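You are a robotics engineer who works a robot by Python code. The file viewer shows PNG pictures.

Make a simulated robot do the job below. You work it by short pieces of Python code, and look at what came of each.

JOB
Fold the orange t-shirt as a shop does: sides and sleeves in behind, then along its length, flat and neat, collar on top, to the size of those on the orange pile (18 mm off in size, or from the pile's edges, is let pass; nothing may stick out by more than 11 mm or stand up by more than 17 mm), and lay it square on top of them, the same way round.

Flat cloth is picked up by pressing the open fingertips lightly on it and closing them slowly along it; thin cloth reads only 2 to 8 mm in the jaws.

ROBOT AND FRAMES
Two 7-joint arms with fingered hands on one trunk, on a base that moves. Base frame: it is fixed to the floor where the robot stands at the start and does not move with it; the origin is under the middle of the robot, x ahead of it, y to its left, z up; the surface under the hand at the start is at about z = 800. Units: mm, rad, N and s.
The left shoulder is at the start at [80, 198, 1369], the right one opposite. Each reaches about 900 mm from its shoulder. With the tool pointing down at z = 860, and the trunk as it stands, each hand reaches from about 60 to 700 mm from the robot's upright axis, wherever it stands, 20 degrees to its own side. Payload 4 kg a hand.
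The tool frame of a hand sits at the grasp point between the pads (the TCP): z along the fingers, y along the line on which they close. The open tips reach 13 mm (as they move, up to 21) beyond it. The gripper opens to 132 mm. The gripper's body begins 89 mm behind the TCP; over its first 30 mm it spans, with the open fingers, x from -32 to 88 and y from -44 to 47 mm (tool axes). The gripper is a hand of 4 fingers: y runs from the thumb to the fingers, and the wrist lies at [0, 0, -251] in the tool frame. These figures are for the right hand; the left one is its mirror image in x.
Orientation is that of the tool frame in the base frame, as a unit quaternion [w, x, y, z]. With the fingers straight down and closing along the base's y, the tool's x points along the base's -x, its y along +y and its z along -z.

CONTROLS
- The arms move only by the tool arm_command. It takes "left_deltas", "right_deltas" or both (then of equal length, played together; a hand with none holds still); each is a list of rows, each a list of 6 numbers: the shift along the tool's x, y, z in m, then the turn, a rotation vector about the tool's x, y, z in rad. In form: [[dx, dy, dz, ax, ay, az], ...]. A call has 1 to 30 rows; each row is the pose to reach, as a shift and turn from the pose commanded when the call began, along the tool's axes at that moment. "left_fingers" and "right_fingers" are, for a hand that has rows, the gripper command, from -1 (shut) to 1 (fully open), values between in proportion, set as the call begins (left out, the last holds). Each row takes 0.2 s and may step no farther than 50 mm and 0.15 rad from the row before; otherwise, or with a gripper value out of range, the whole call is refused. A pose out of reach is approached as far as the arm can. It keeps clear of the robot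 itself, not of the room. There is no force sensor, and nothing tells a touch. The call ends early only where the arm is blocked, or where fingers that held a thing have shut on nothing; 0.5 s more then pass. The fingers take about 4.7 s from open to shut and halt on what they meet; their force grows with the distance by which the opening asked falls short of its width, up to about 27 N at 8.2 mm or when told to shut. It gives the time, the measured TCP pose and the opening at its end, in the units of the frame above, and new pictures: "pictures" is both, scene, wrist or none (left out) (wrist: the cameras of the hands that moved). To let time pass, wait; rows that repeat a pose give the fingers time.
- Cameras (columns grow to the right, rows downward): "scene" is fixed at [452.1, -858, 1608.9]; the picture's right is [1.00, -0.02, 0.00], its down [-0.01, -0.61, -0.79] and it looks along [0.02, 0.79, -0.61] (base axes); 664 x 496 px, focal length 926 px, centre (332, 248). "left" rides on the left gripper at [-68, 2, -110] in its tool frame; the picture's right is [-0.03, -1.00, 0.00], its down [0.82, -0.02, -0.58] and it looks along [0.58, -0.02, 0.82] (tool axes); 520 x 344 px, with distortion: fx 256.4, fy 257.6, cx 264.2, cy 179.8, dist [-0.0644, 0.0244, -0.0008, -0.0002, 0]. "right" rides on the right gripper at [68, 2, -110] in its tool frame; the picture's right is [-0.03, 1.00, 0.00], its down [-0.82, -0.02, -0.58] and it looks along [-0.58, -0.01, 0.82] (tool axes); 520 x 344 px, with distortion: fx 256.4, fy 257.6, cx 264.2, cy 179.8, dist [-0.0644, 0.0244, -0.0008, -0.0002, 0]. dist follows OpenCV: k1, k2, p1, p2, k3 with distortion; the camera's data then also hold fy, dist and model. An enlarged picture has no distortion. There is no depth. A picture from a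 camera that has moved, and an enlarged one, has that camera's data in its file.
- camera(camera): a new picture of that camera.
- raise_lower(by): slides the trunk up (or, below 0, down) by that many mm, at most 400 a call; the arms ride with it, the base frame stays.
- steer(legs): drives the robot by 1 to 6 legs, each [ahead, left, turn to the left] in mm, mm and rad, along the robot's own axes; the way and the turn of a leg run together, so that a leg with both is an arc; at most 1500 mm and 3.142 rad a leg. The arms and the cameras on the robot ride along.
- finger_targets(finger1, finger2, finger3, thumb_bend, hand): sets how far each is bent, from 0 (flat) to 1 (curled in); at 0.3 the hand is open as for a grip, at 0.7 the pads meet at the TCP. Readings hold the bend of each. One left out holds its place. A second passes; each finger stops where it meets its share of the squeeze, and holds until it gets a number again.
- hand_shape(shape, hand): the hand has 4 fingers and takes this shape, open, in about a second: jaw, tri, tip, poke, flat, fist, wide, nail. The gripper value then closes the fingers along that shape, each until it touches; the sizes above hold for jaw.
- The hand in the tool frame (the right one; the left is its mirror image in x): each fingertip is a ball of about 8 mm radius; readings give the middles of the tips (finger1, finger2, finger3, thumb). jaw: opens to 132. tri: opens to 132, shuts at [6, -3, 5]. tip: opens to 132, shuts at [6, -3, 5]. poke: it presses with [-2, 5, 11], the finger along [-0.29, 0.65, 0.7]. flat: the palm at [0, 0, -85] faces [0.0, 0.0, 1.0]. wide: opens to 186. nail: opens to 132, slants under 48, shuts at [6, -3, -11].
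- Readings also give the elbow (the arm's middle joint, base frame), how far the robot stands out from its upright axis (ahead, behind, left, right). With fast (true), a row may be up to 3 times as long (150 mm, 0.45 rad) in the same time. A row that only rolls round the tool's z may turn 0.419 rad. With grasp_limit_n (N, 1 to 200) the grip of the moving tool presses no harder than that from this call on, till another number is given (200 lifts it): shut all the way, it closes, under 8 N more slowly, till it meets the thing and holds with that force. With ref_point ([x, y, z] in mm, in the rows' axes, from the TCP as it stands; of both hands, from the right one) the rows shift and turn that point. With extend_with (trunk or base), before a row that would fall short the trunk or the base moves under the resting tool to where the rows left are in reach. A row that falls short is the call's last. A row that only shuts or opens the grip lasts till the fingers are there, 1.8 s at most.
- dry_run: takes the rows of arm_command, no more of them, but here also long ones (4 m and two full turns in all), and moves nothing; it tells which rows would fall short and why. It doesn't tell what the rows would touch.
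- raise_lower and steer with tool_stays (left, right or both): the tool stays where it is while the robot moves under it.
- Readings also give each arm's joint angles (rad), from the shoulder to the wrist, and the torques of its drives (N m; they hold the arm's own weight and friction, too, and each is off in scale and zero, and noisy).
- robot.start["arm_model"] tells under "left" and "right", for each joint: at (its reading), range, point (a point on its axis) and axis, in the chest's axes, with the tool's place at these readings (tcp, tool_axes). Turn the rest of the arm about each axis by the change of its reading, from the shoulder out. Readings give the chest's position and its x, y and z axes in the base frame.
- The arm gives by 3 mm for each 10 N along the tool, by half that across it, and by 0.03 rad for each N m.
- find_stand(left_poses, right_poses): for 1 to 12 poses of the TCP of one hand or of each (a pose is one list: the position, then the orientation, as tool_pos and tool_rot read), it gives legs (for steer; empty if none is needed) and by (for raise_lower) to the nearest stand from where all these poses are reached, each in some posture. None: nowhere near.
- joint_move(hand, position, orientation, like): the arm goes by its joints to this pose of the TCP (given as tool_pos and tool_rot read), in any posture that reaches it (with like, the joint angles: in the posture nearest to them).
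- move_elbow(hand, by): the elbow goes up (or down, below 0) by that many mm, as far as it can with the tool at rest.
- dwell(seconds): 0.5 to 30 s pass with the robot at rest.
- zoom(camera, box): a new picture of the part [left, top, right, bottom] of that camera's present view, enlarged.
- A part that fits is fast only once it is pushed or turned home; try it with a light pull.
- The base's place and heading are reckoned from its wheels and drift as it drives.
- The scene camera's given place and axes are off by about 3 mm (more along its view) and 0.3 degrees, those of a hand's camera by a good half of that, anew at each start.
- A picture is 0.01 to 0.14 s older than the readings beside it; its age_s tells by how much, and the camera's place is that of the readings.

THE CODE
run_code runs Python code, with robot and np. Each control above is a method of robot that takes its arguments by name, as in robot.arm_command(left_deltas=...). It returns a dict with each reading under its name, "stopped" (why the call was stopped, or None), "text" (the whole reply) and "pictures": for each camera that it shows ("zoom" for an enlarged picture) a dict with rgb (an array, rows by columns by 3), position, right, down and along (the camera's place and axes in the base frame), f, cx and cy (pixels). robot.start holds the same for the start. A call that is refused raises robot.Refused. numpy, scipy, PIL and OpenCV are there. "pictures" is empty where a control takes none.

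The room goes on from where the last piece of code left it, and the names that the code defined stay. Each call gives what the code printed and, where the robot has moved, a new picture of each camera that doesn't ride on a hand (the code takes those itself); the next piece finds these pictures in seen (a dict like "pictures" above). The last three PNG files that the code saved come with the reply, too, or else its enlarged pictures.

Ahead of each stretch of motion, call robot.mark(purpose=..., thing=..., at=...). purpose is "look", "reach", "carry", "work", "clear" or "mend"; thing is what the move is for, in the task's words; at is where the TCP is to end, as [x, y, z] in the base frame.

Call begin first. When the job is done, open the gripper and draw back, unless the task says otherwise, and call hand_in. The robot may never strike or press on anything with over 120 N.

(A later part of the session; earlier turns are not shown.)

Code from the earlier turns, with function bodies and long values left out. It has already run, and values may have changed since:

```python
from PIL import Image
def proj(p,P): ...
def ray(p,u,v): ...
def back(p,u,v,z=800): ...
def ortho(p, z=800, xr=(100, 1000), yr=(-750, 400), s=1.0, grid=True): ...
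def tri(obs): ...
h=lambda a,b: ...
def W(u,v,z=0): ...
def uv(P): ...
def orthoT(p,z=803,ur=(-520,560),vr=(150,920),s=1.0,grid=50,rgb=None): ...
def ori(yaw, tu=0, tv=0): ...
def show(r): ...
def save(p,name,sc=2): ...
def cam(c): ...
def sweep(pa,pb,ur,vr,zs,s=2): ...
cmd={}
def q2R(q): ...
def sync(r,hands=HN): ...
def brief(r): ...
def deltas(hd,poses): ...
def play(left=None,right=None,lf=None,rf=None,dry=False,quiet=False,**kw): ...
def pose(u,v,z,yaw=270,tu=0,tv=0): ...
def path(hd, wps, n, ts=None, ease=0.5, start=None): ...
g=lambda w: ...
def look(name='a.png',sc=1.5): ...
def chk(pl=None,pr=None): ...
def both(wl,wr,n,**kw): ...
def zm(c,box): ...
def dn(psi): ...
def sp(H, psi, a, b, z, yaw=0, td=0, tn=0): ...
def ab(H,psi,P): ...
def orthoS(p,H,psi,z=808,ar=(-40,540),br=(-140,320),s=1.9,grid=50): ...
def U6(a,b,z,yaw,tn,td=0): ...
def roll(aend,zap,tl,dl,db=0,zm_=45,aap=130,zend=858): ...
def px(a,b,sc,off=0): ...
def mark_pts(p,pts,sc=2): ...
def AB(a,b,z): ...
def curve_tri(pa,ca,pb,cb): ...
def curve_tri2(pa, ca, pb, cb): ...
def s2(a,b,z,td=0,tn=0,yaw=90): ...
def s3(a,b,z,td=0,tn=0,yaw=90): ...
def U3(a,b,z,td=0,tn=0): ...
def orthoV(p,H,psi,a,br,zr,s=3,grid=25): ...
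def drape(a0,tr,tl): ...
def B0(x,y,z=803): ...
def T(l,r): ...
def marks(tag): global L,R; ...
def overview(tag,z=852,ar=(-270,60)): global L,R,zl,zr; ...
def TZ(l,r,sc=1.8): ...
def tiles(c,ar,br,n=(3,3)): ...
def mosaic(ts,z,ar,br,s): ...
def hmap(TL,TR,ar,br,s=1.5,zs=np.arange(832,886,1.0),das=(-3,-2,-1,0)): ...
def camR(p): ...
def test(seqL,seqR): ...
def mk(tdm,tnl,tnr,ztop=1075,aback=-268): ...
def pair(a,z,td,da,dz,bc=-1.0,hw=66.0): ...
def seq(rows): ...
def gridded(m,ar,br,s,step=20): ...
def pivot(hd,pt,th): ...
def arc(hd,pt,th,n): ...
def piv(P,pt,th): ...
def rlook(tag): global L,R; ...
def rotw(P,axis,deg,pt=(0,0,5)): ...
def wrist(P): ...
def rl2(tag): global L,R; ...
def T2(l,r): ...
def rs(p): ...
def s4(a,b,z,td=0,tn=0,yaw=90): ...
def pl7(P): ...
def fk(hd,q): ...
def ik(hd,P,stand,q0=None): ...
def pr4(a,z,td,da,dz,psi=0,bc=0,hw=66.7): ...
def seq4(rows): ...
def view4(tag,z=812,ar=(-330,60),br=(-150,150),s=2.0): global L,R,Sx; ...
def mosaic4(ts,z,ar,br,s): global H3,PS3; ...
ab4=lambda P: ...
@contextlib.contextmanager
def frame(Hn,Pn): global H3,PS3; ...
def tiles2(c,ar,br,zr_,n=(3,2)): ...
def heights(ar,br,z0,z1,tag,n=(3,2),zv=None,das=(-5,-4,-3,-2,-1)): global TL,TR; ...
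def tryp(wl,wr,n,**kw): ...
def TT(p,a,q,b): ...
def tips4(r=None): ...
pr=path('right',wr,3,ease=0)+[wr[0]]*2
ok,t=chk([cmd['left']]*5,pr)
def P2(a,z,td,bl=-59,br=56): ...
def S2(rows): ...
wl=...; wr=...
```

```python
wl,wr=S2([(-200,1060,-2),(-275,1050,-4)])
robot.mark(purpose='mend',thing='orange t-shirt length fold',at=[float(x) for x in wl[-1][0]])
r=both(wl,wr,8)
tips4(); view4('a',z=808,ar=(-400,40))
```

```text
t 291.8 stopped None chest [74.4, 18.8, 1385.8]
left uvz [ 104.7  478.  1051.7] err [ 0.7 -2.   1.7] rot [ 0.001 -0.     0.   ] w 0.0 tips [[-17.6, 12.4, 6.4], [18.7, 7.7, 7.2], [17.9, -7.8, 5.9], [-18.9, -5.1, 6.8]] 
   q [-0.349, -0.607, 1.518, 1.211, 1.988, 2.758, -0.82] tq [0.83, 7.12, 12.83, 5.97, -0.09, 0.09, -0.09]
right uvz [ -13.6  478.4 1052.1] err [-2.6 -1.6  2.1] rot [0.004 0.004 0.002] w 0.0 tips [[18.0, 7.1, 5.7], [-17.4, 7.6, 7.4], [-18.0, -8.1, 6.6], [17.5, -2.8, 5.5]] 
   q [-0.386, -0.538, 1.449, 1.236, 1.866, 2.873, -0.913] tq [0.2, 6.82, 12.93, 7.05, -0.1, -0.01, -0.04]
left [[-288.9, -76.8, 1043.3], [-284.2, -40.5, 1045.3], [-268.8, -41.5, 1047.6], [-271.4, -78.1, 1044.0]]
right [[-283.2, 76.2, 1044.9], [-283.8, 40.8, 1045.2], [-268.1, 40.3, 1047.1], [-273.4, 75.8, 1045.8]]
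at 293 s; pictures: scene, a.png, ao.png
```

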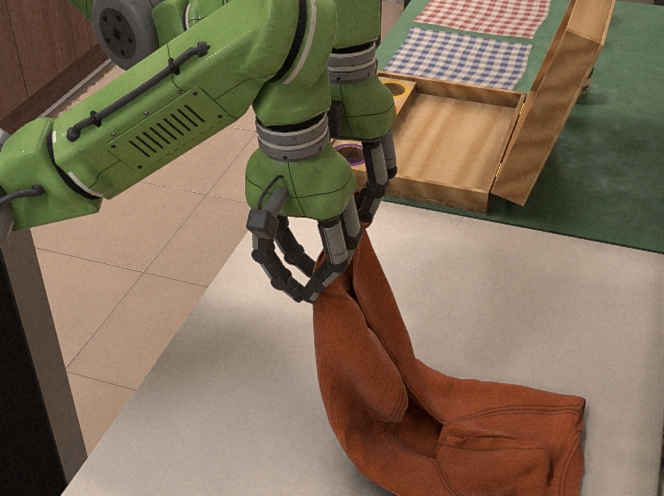

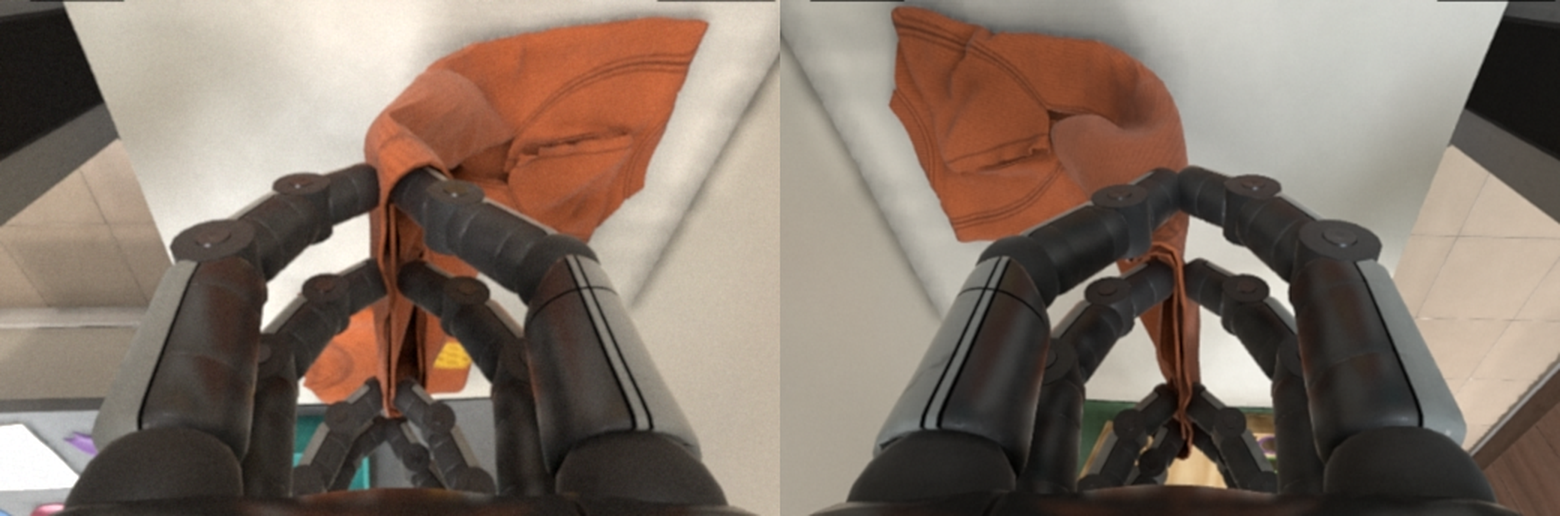

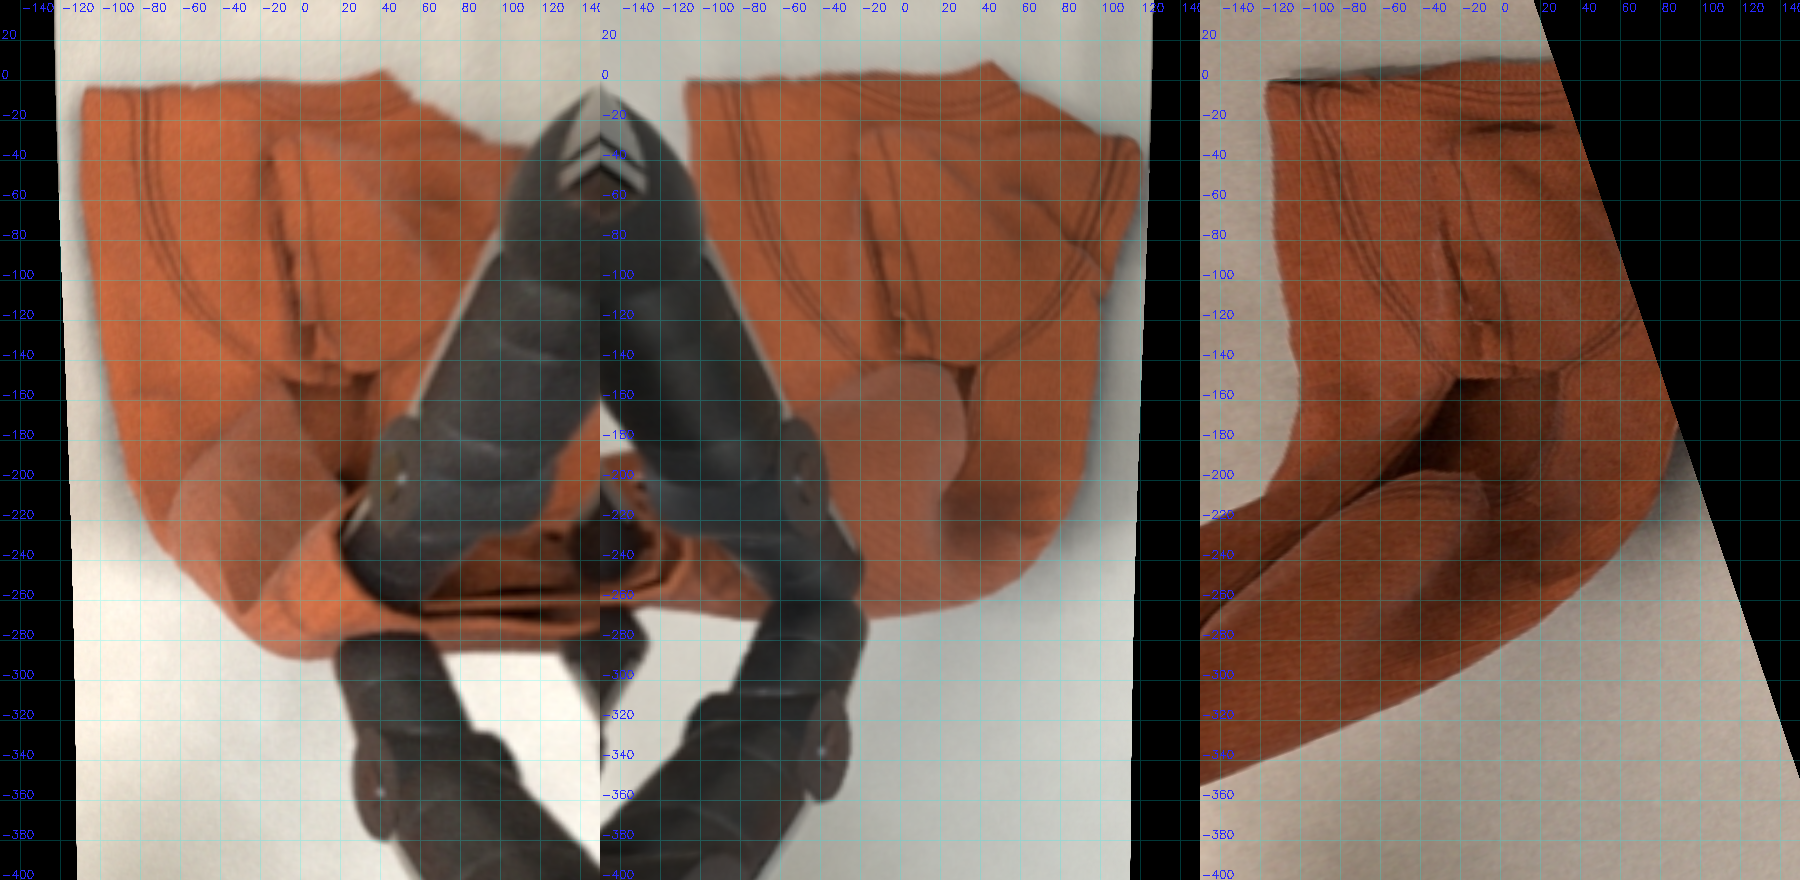

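```python
wl,wr=S2([(-370,985,-7),(-455,880,-12)])
robot.mark(purpose='mend',thing='orange t-shirt length fold',at=[float(x) for x in wl[-1][0]])
r=both(wl,wr,12)
tips4(); view4('a',z=808,ar=(-520,40),s=1.7)
```

```text
t 296.5 stopped None chest [72.4, 19.5, 1381.8]
left uvz [103.8 298.4 880.3] err [-0.2 -1.6  0.3] rot [-0.001 -0.004 -0.   ] w 0.0 tips [[-17.8, 11.1, 6.1], [18.7, 7.7, 7.2], [17.9, -7.8, 5.9], [-18.9, -5.1, 6.8]] 
   q [-0.843, -0.916, 0.604, 2.054, 2.433, 1.878, 0.243] tq [0.25, -1.36, 6.36, 6.74, -0.1, -0.22, -0.01]
right uvz [-13.5 298.7 881.2] err [-2.5 -1.3  1.2] rot [0.007 0.006 0.003] w 0.0 tips [[18.0, 7.1, 5.7], [-17.4, 7.6, 7.4], [-18.0, -8.1, 6.6], [17.5, -2.8, 5.5]] 
   q [-0.869, -0.833, 0.534, 2.082, 2.386, 1.96, 0.208] tq [0.19, -1.01, 6.42, 7.45, -0.18, -0.33, -0.05]
left [[-466.1, -76.0, 870.7], [-462.8, -39.6, 873.0], [-447.9, -40.6, 877.5], [-450.1, -77.2, 873.3]]
right [[-461.9, 76.1, 873.2], [-462.3, 40.7, 873.4], [-447.1, 40.2, 877.4], [-452.3, 75.7, 875.4]]
at 297 s; pictures: scene, a.png, ao.png
```

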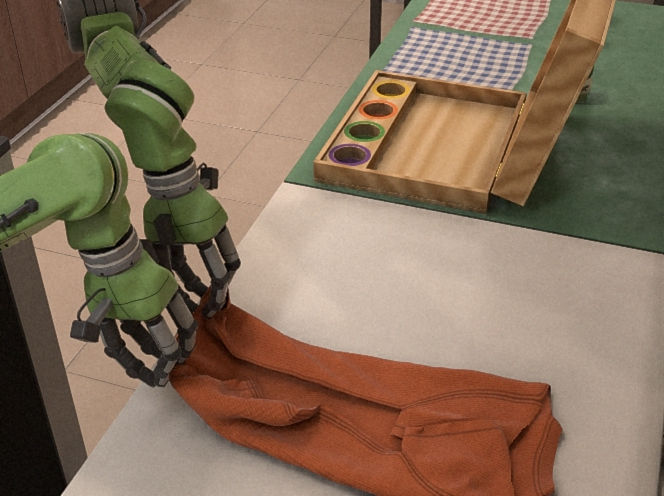

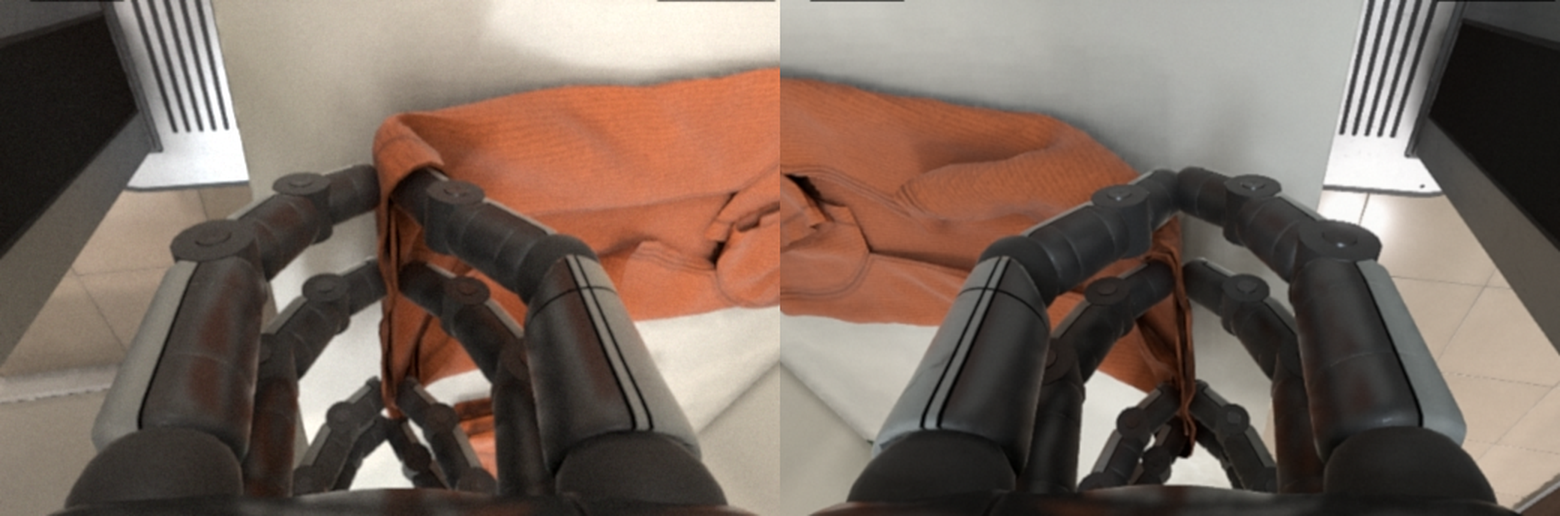

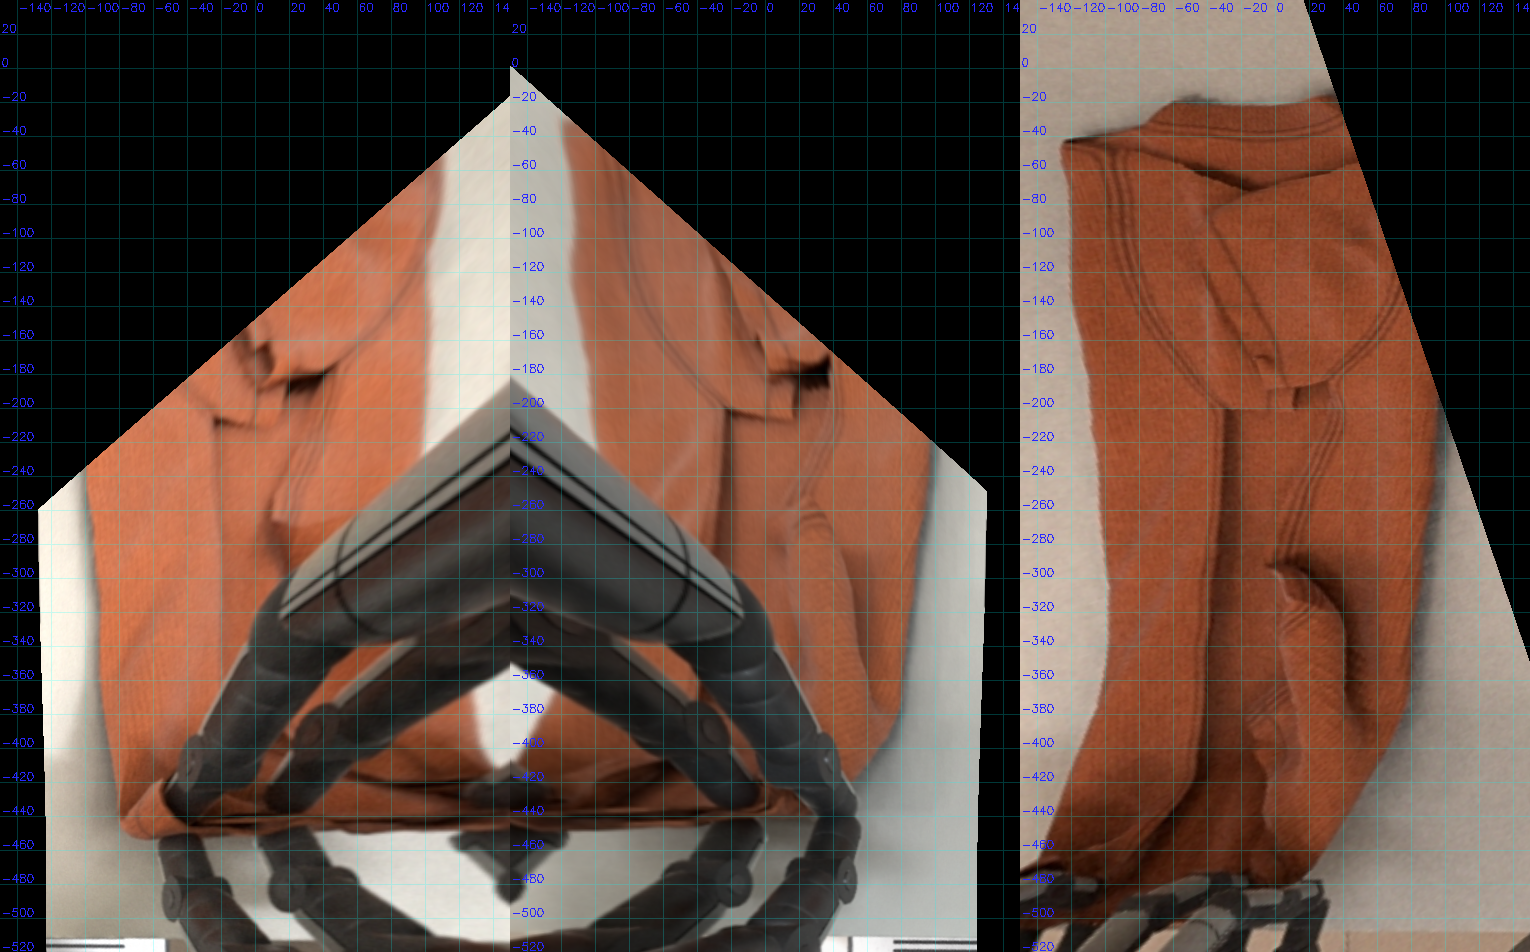

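```python
z1=zm('scene',[140,280,380,460]); z2=zm('scene',[350,340,590,496])
Image.fromarray(z1['rgb']).resize((1328,992),Image.LANCZOS).save('z1.png')
Image.fromarray(z2['rgb']).resize((1328,992),Image.LANCZOS).save('z2.png')
z3=zm('right',[40,50,300,230]); Image.fromarray(z3['rgb']).resize((1300,868),Image.LANCZOS).save('z3.png')
```

```text
at 302 s; pictures: z1.png, z2.png, z3.png
```

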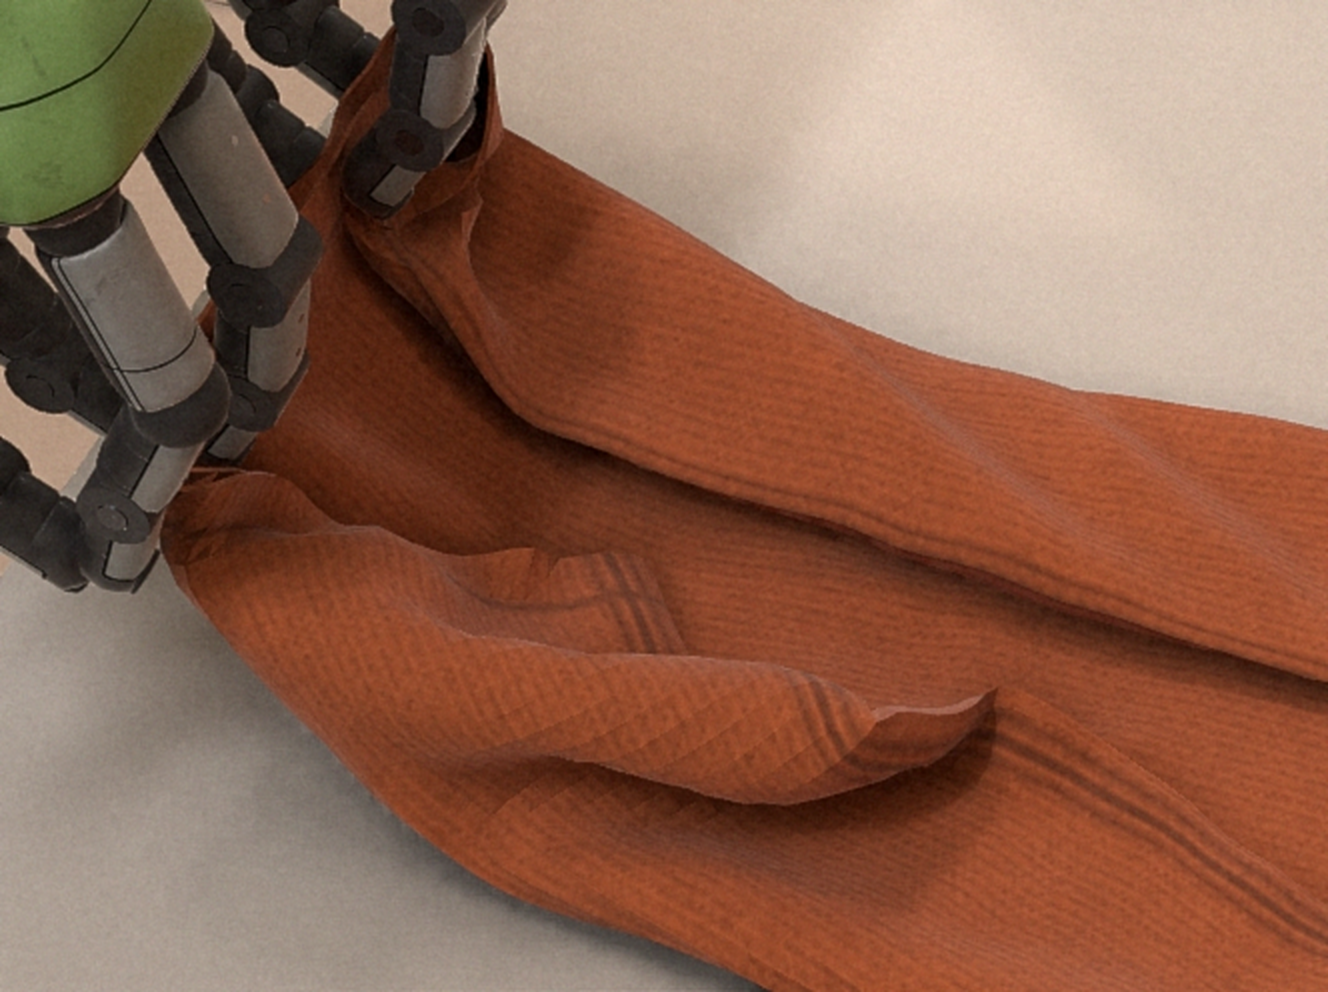

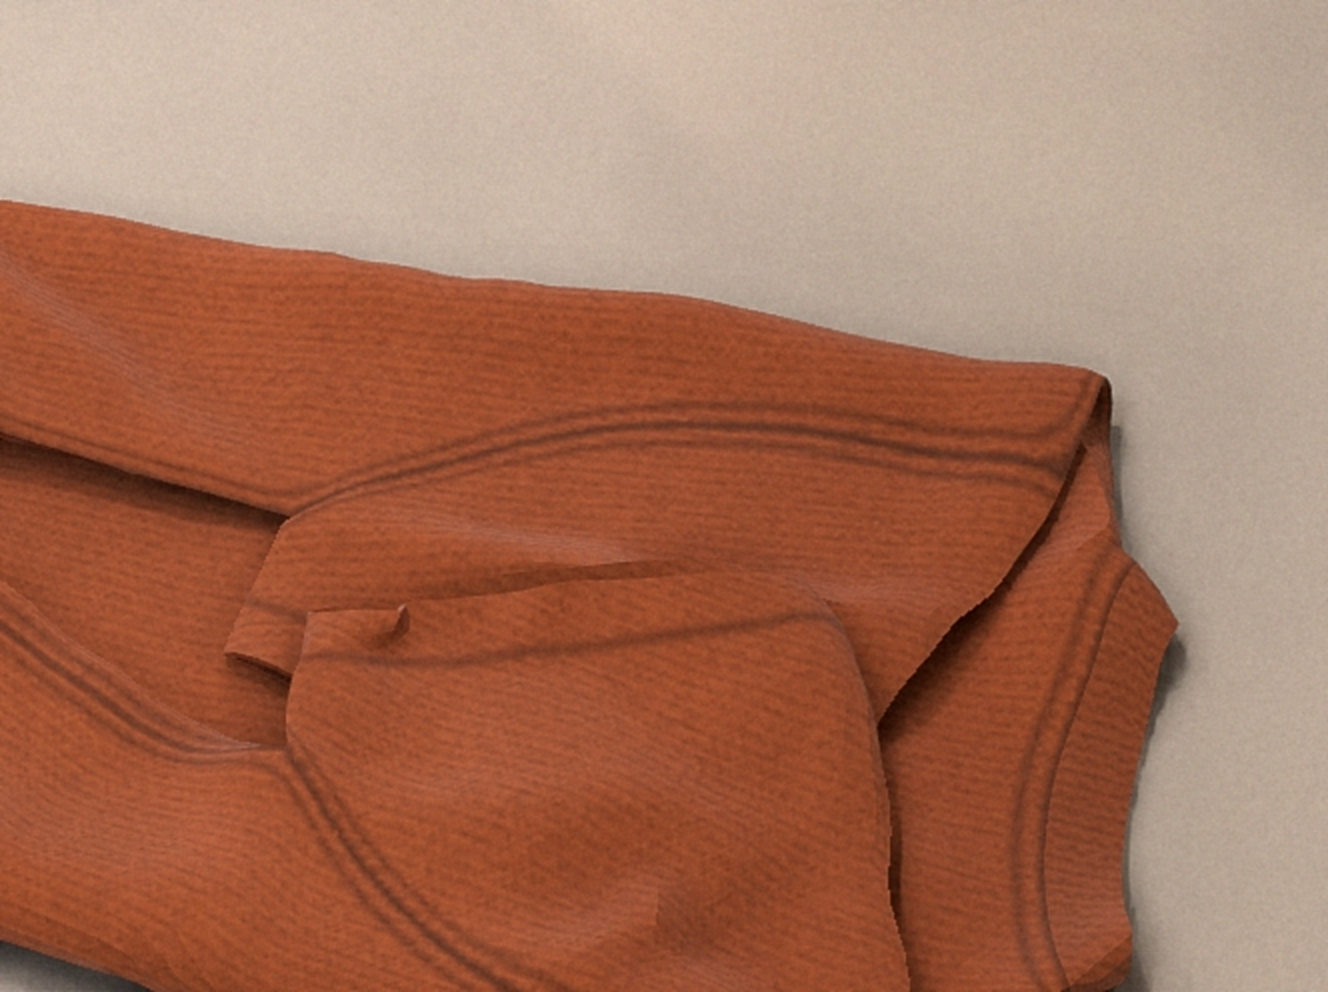

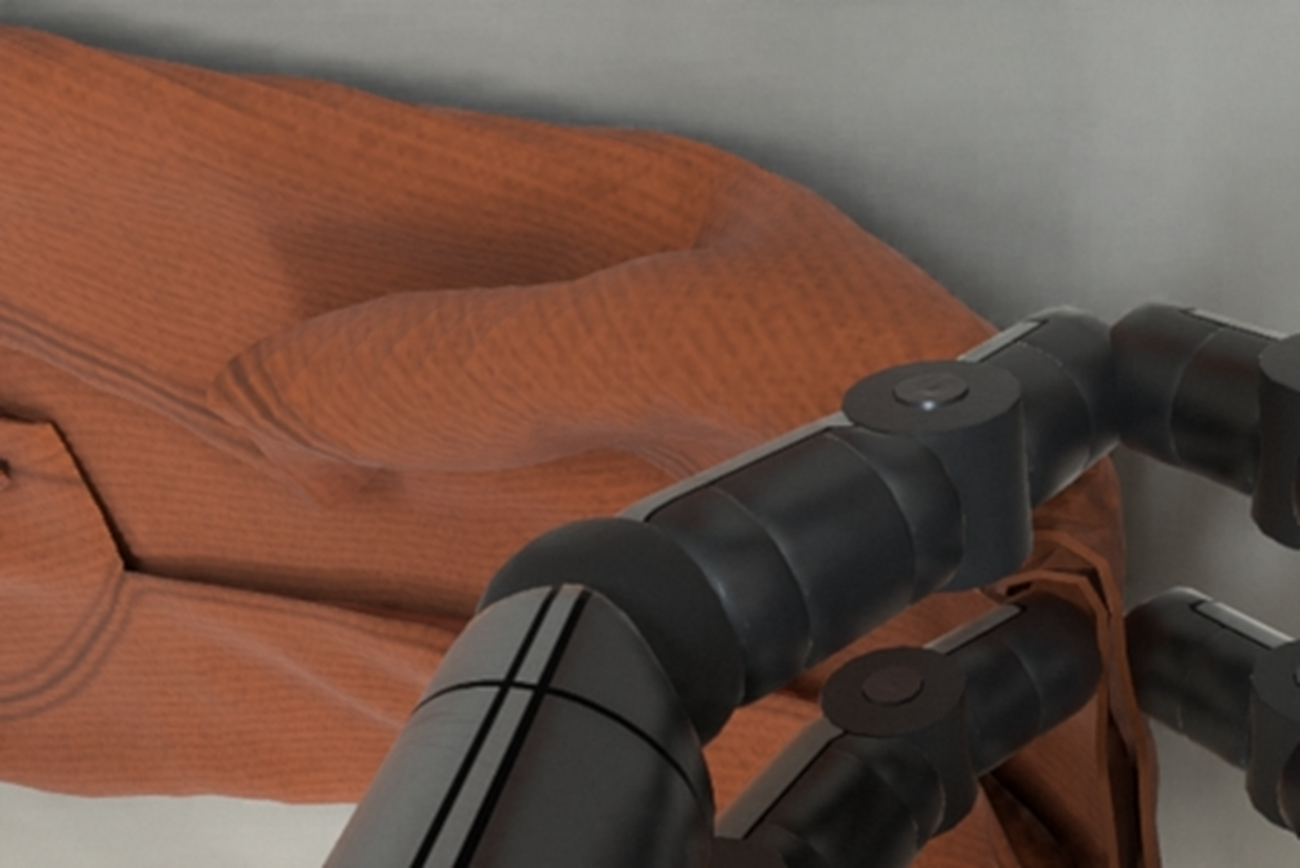

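```python
wl,wr=S2([(-480,845,-12),(-490,824,-10)])
robot.mark(purpose='mend',thing='orange t-shirt hem',at=[float(x) for x in wl[-1][0]])
r=both(wl,wr,5)
if r:
    wl,wr=S2([(-498,824,-9),(-506,828,-7),(-508,850,-4)])
    robot.mark(purpose='clear',thing='orange t-shirt hem',at=[float(x) for x in wl[-1][0]])
    r=both(wl,wr,7,ts=np.array([3,5,7]),ease=0,lf=g(26),rf=g(26))
tips4(); view4('a',z=808,ar=(-540,20),s=1.7)
z1=zm('scene',[110,300,370,495]); Image.fromarray(z1['rgb']).resize((1328,992),Image.LANCZOS).save('z1.png')
```

```text
t 303.3 stopped None chest [72.3, 19.6, 1381.9]
left uvz [104.1 263.9 825.3] err [ 0.1 -1.1  1.3] rot [-0.006 -0.001  0.001] w 0.0 tips [[-17.7, 11.9, 6.1], [18.7, 7.7, 7.2], [17.9, -7.8, 5.9], [-18.9, -5.1, 6.8]] 
   q [-0.991, -0.883, 0.468, 1.988, 2.508, 1.703, 0.489] tq [0.81, -2.17, 5.4, 6.17, 0.0, -0.13, -0.06]
right uvz [-13.5 263.4 825.4] err [-2.5 -1.6  1.4] rot [ 0.001  0.007 -0.002] w 0.0 tips [[18.0, 7.1, 5.7], [-17.4, 7.6, 7.4], [-18.0, -8.1, 6.6], [17.5, -2.8, 5.5]] 
   q [-1.014, -0.808, 0.393, 2.021, 2.48, 1.761, 0.469] tq [0.21, -2.43, 5.4, 7.27, -0.12, -0.29, 0.0]
t 305.4 stopped None chest [72.1, 19.7, 1381.8]
left uvz [104.2 246.  850.9] err [ 0.2 -1.   0.9] rot [-0.006 -0.003  0.005] w 24.6 tips [[-18.0, 18.9, 5.3], [17.4, 19.0, 4.7], [17.9, -18.8, 4.7], [-18.9, -20.1, 5.2]] 
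   q [-0.939, -0.922, 0.543, 2.035, 2.522, 1.883, 0.347] tq [0.04, -1.47, 6.11, 6.36, -0.13, 0.02, -0.03]
right uvz [-13.8 245.2 851.8] err [-2.8 -1.8  1.8] rot [-0.002  0.008  0.001] w 25.8 tips [[18.3, 20.3, 4.6], [-17.4, 20.9, 4.8], [-18.5, -21.1, 5.0], [17.7, -21.1, 6.6]] 
   q [-0.97, -0.845, 0.469, 2.066, 2.48, 1.955, 0.325] tq [-0.56, -1.72, 6.12, 7.17, -0.21, -0.06, -0.05]
left [[-527.5, -76.6, 842.9], [-527.6, -41.4, 846.1], [-489.9, -41.2, 849.0], [-488.6, -77.8, 845.9]]
right [[-529.7, 76.7, 844.7], [-530.4, 41.1, 846.6], [-488.4, 40.0, 849.4], [-488.2, 76.1, 845.7]]
at 306 s; pictures: scene, a.png, ao.png, z1.png
```

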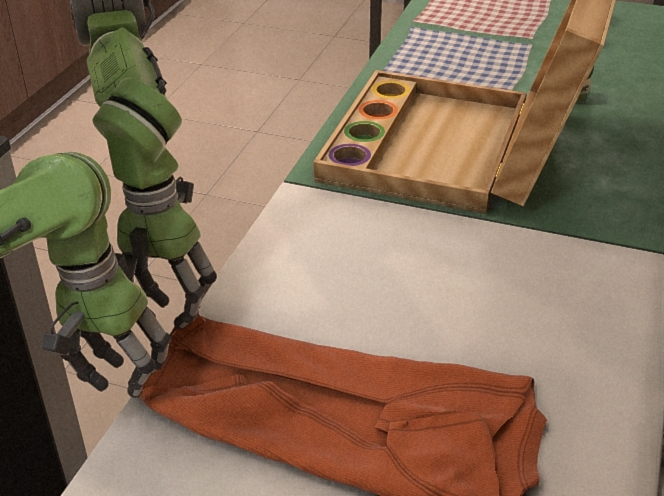

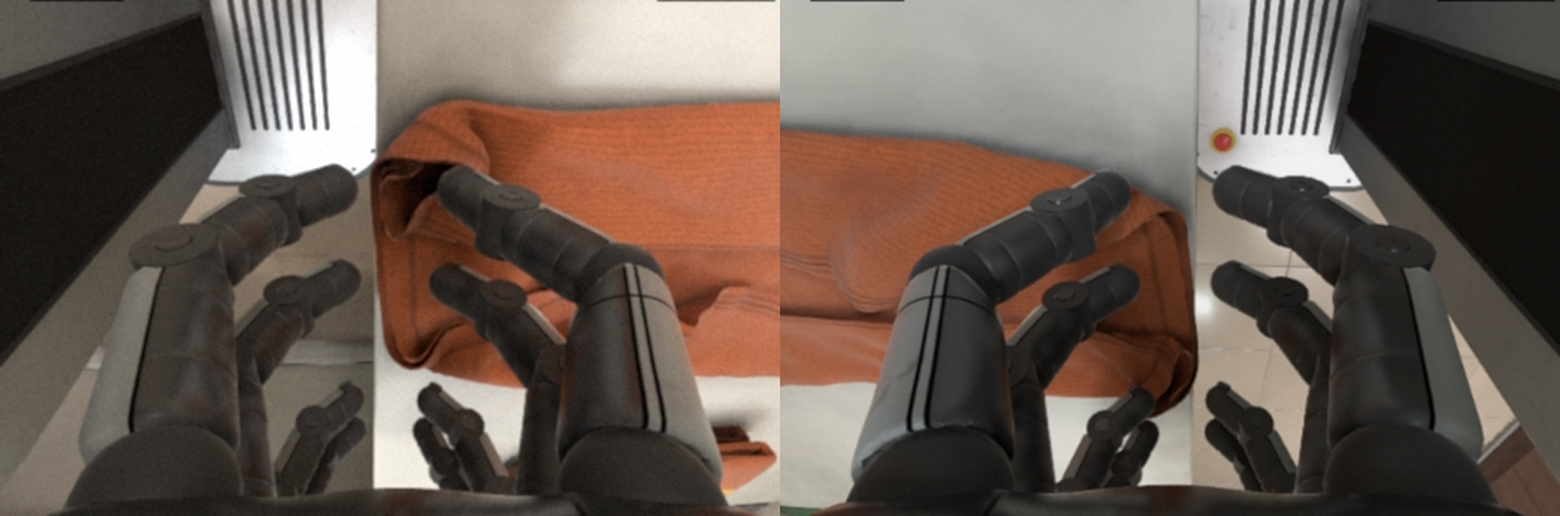

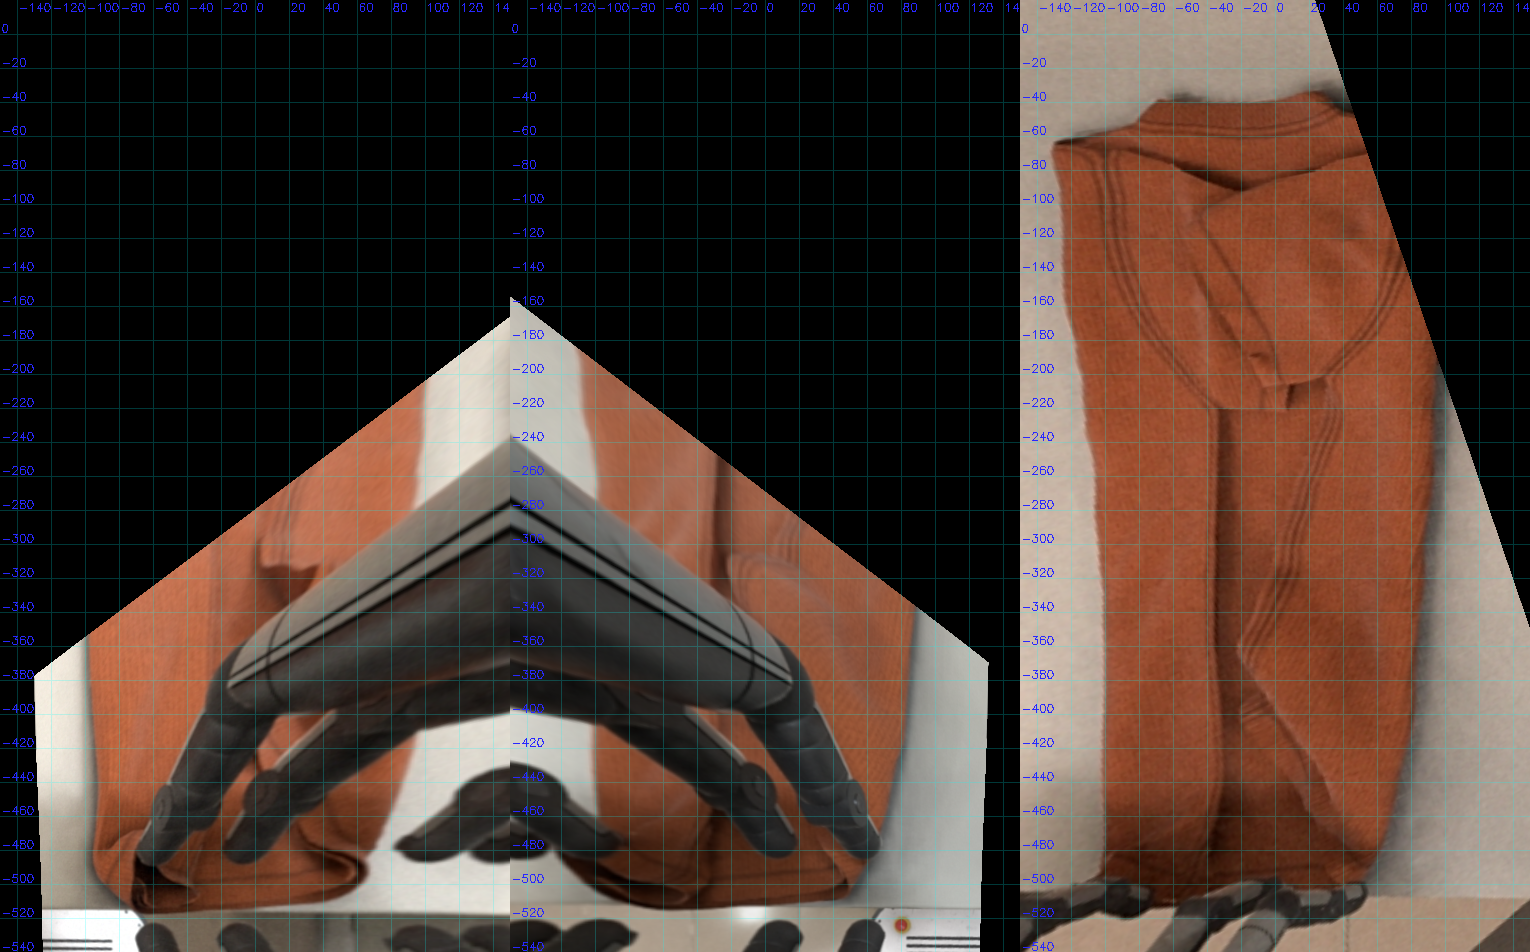

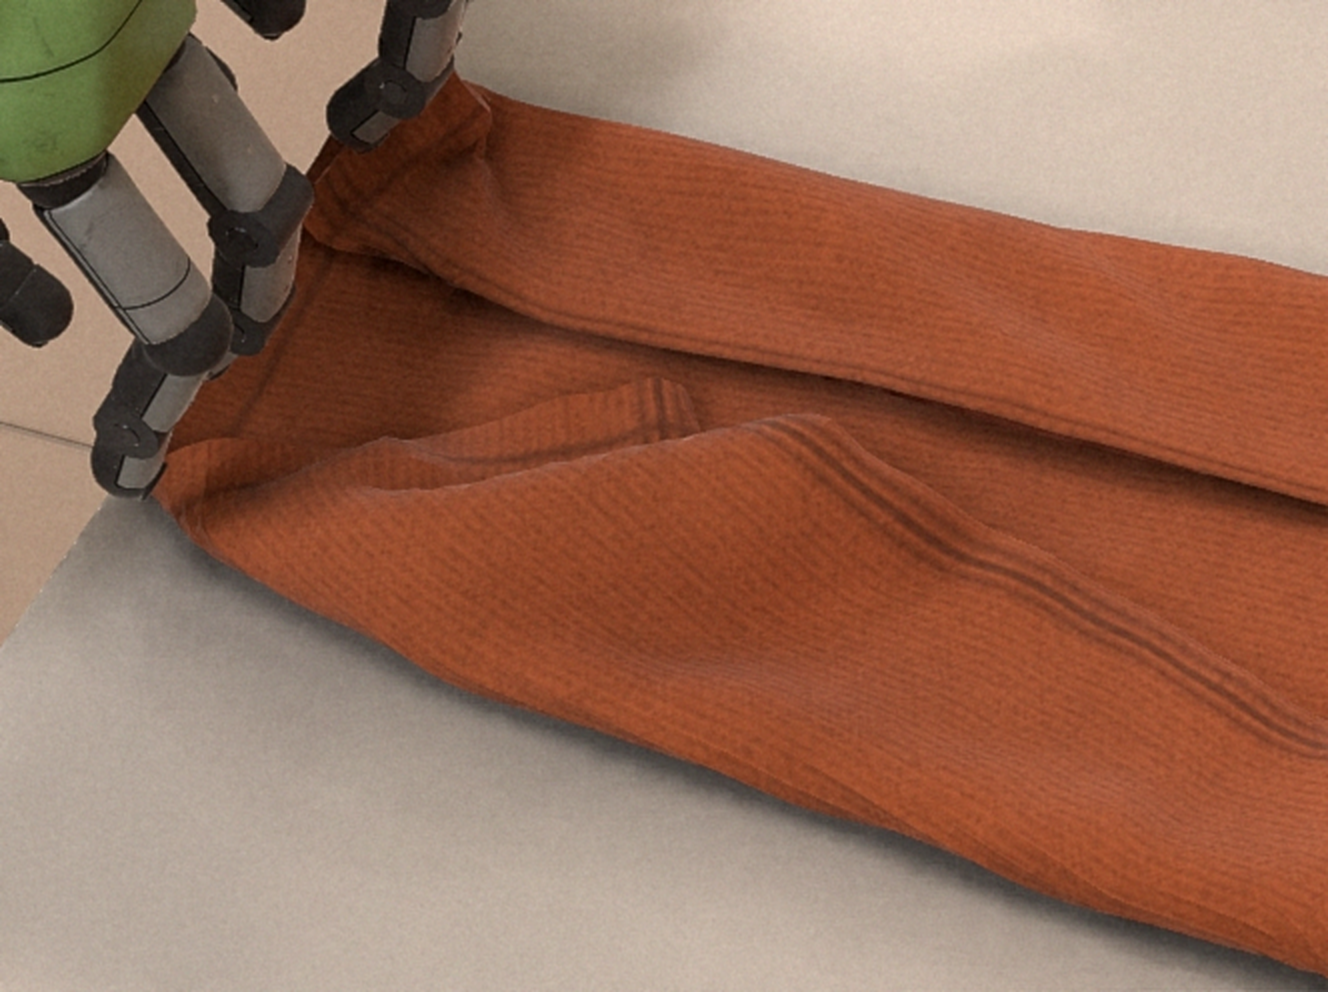

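```python
wl,wr=S2([(-470,930,0,-57,57),(-290,1030,0,-57,57)])
robot.mark(purpose='look',thing='orange t-shirt side folds',at=[float(x) for x in wl[-1][0]])
r=both(wl,wr,10)
view4('a',z=808,ar=(-540,0),s=1.8)
```

```text
t 309.0 stopped None chest [74.1, 18.8, 1387.2]
left uvz [ 102.   463.5 1030.2] err [-0.  -1.5  0.2] rot [-0.002 -0.005 -0.001] w 26.5 tips [[-18.2, 21.0, 4.4], [18.2, 20.6, 5.3], [17.8, -20.9, 5.3], [-18.9, -21.3, 4.3]] 
   q [-0.353, -0.616, 1.482, 1.197, 2.012, 2.763, -0.81] tq [0.25, 6.21, 12.36, 6.52, 0.0, 0.11, -0.03]
right uvz [ -14.6  463.9 1031.2] err [-2.6 -1.1  1.2] rot [-0.003  0.007  0.002] w 25.8 tips [[18.3, 20.3, 4.6], [-17.4, 20.9, 4.8], [-18.5, -21.1, 5.0], [17.7, -21.1, 6.6]] 
   q [-0.379, -0.606, 1.506, 1.154, 2.011, 2.747, -0.792] tq [-0.36, 6.37, 12.73, 7.1, -0.04, 0.0, 0.02]
at 309 s; pictures: scene, a.png, ao.png
```

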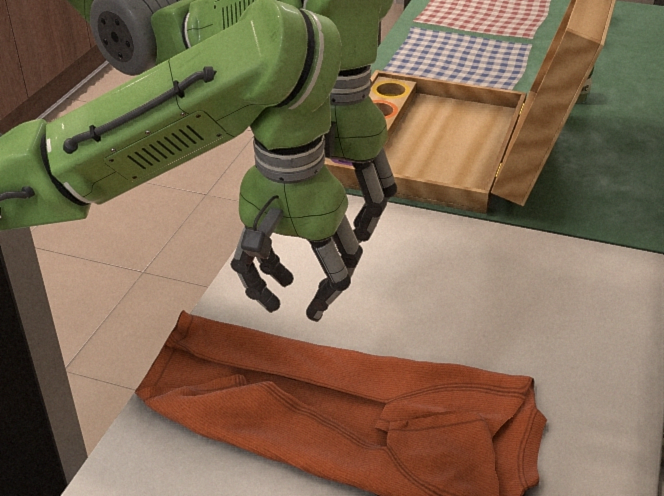

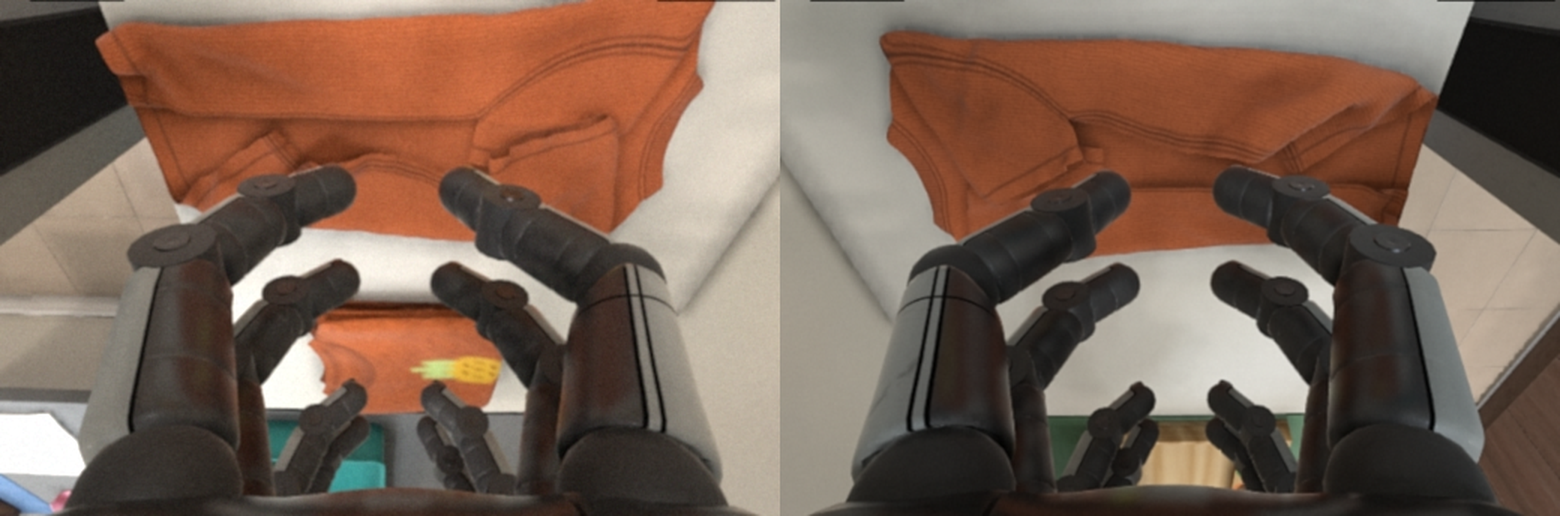

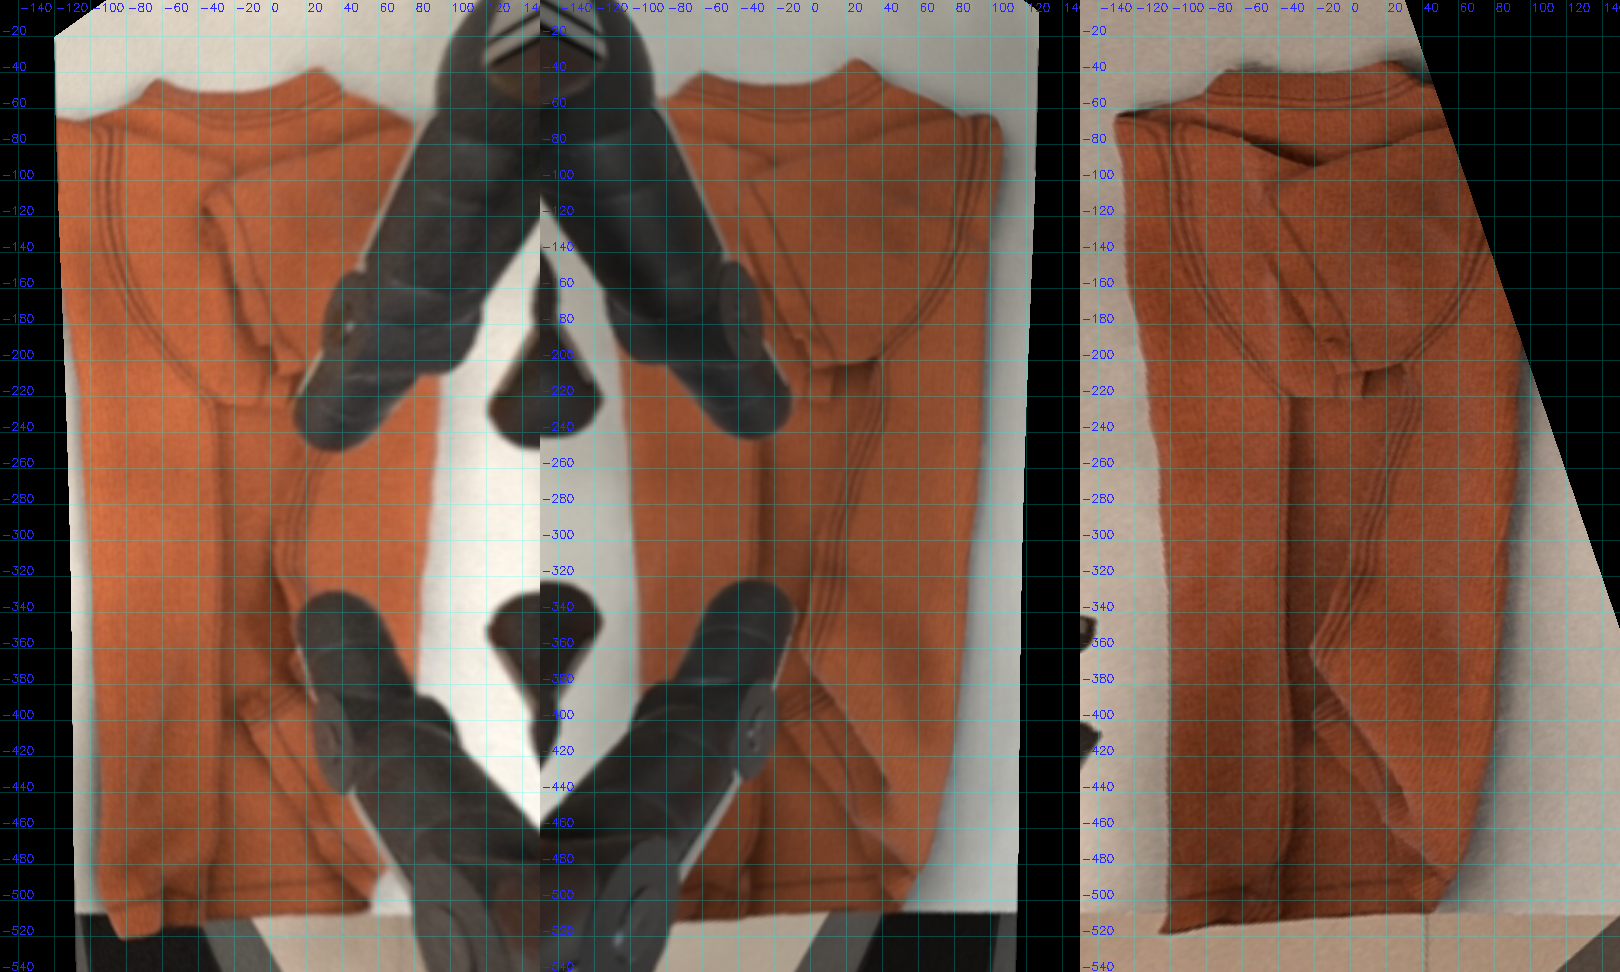

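```python
zL1=zm('left',[300,30,480,150]); zR1=zm('right',[60,20,240,140])
zS1=zm('scene',[370,370,540,496])
Image.fromarray(np.hstack([zL1['rgb'],zR1['rgb']])).resize((1872,625),Image.LANCZOS).save('z1.png')
Image.fromarray(zS1['rgb']).resize((1328,992),Image.LANCZOS).save('z2.png')
zL2=zm('left',[90,50,270,170]); zR2=zm('right',[270,40,450,160])
Image.fromarray(np.hstack([zL2['rgb'],zR2['rgb']])).resize((1872,625),Image.LANCZOS).save('z3.png')
```

```text
at 309 s; pictures: z1.png, z2.png, z3.png
```

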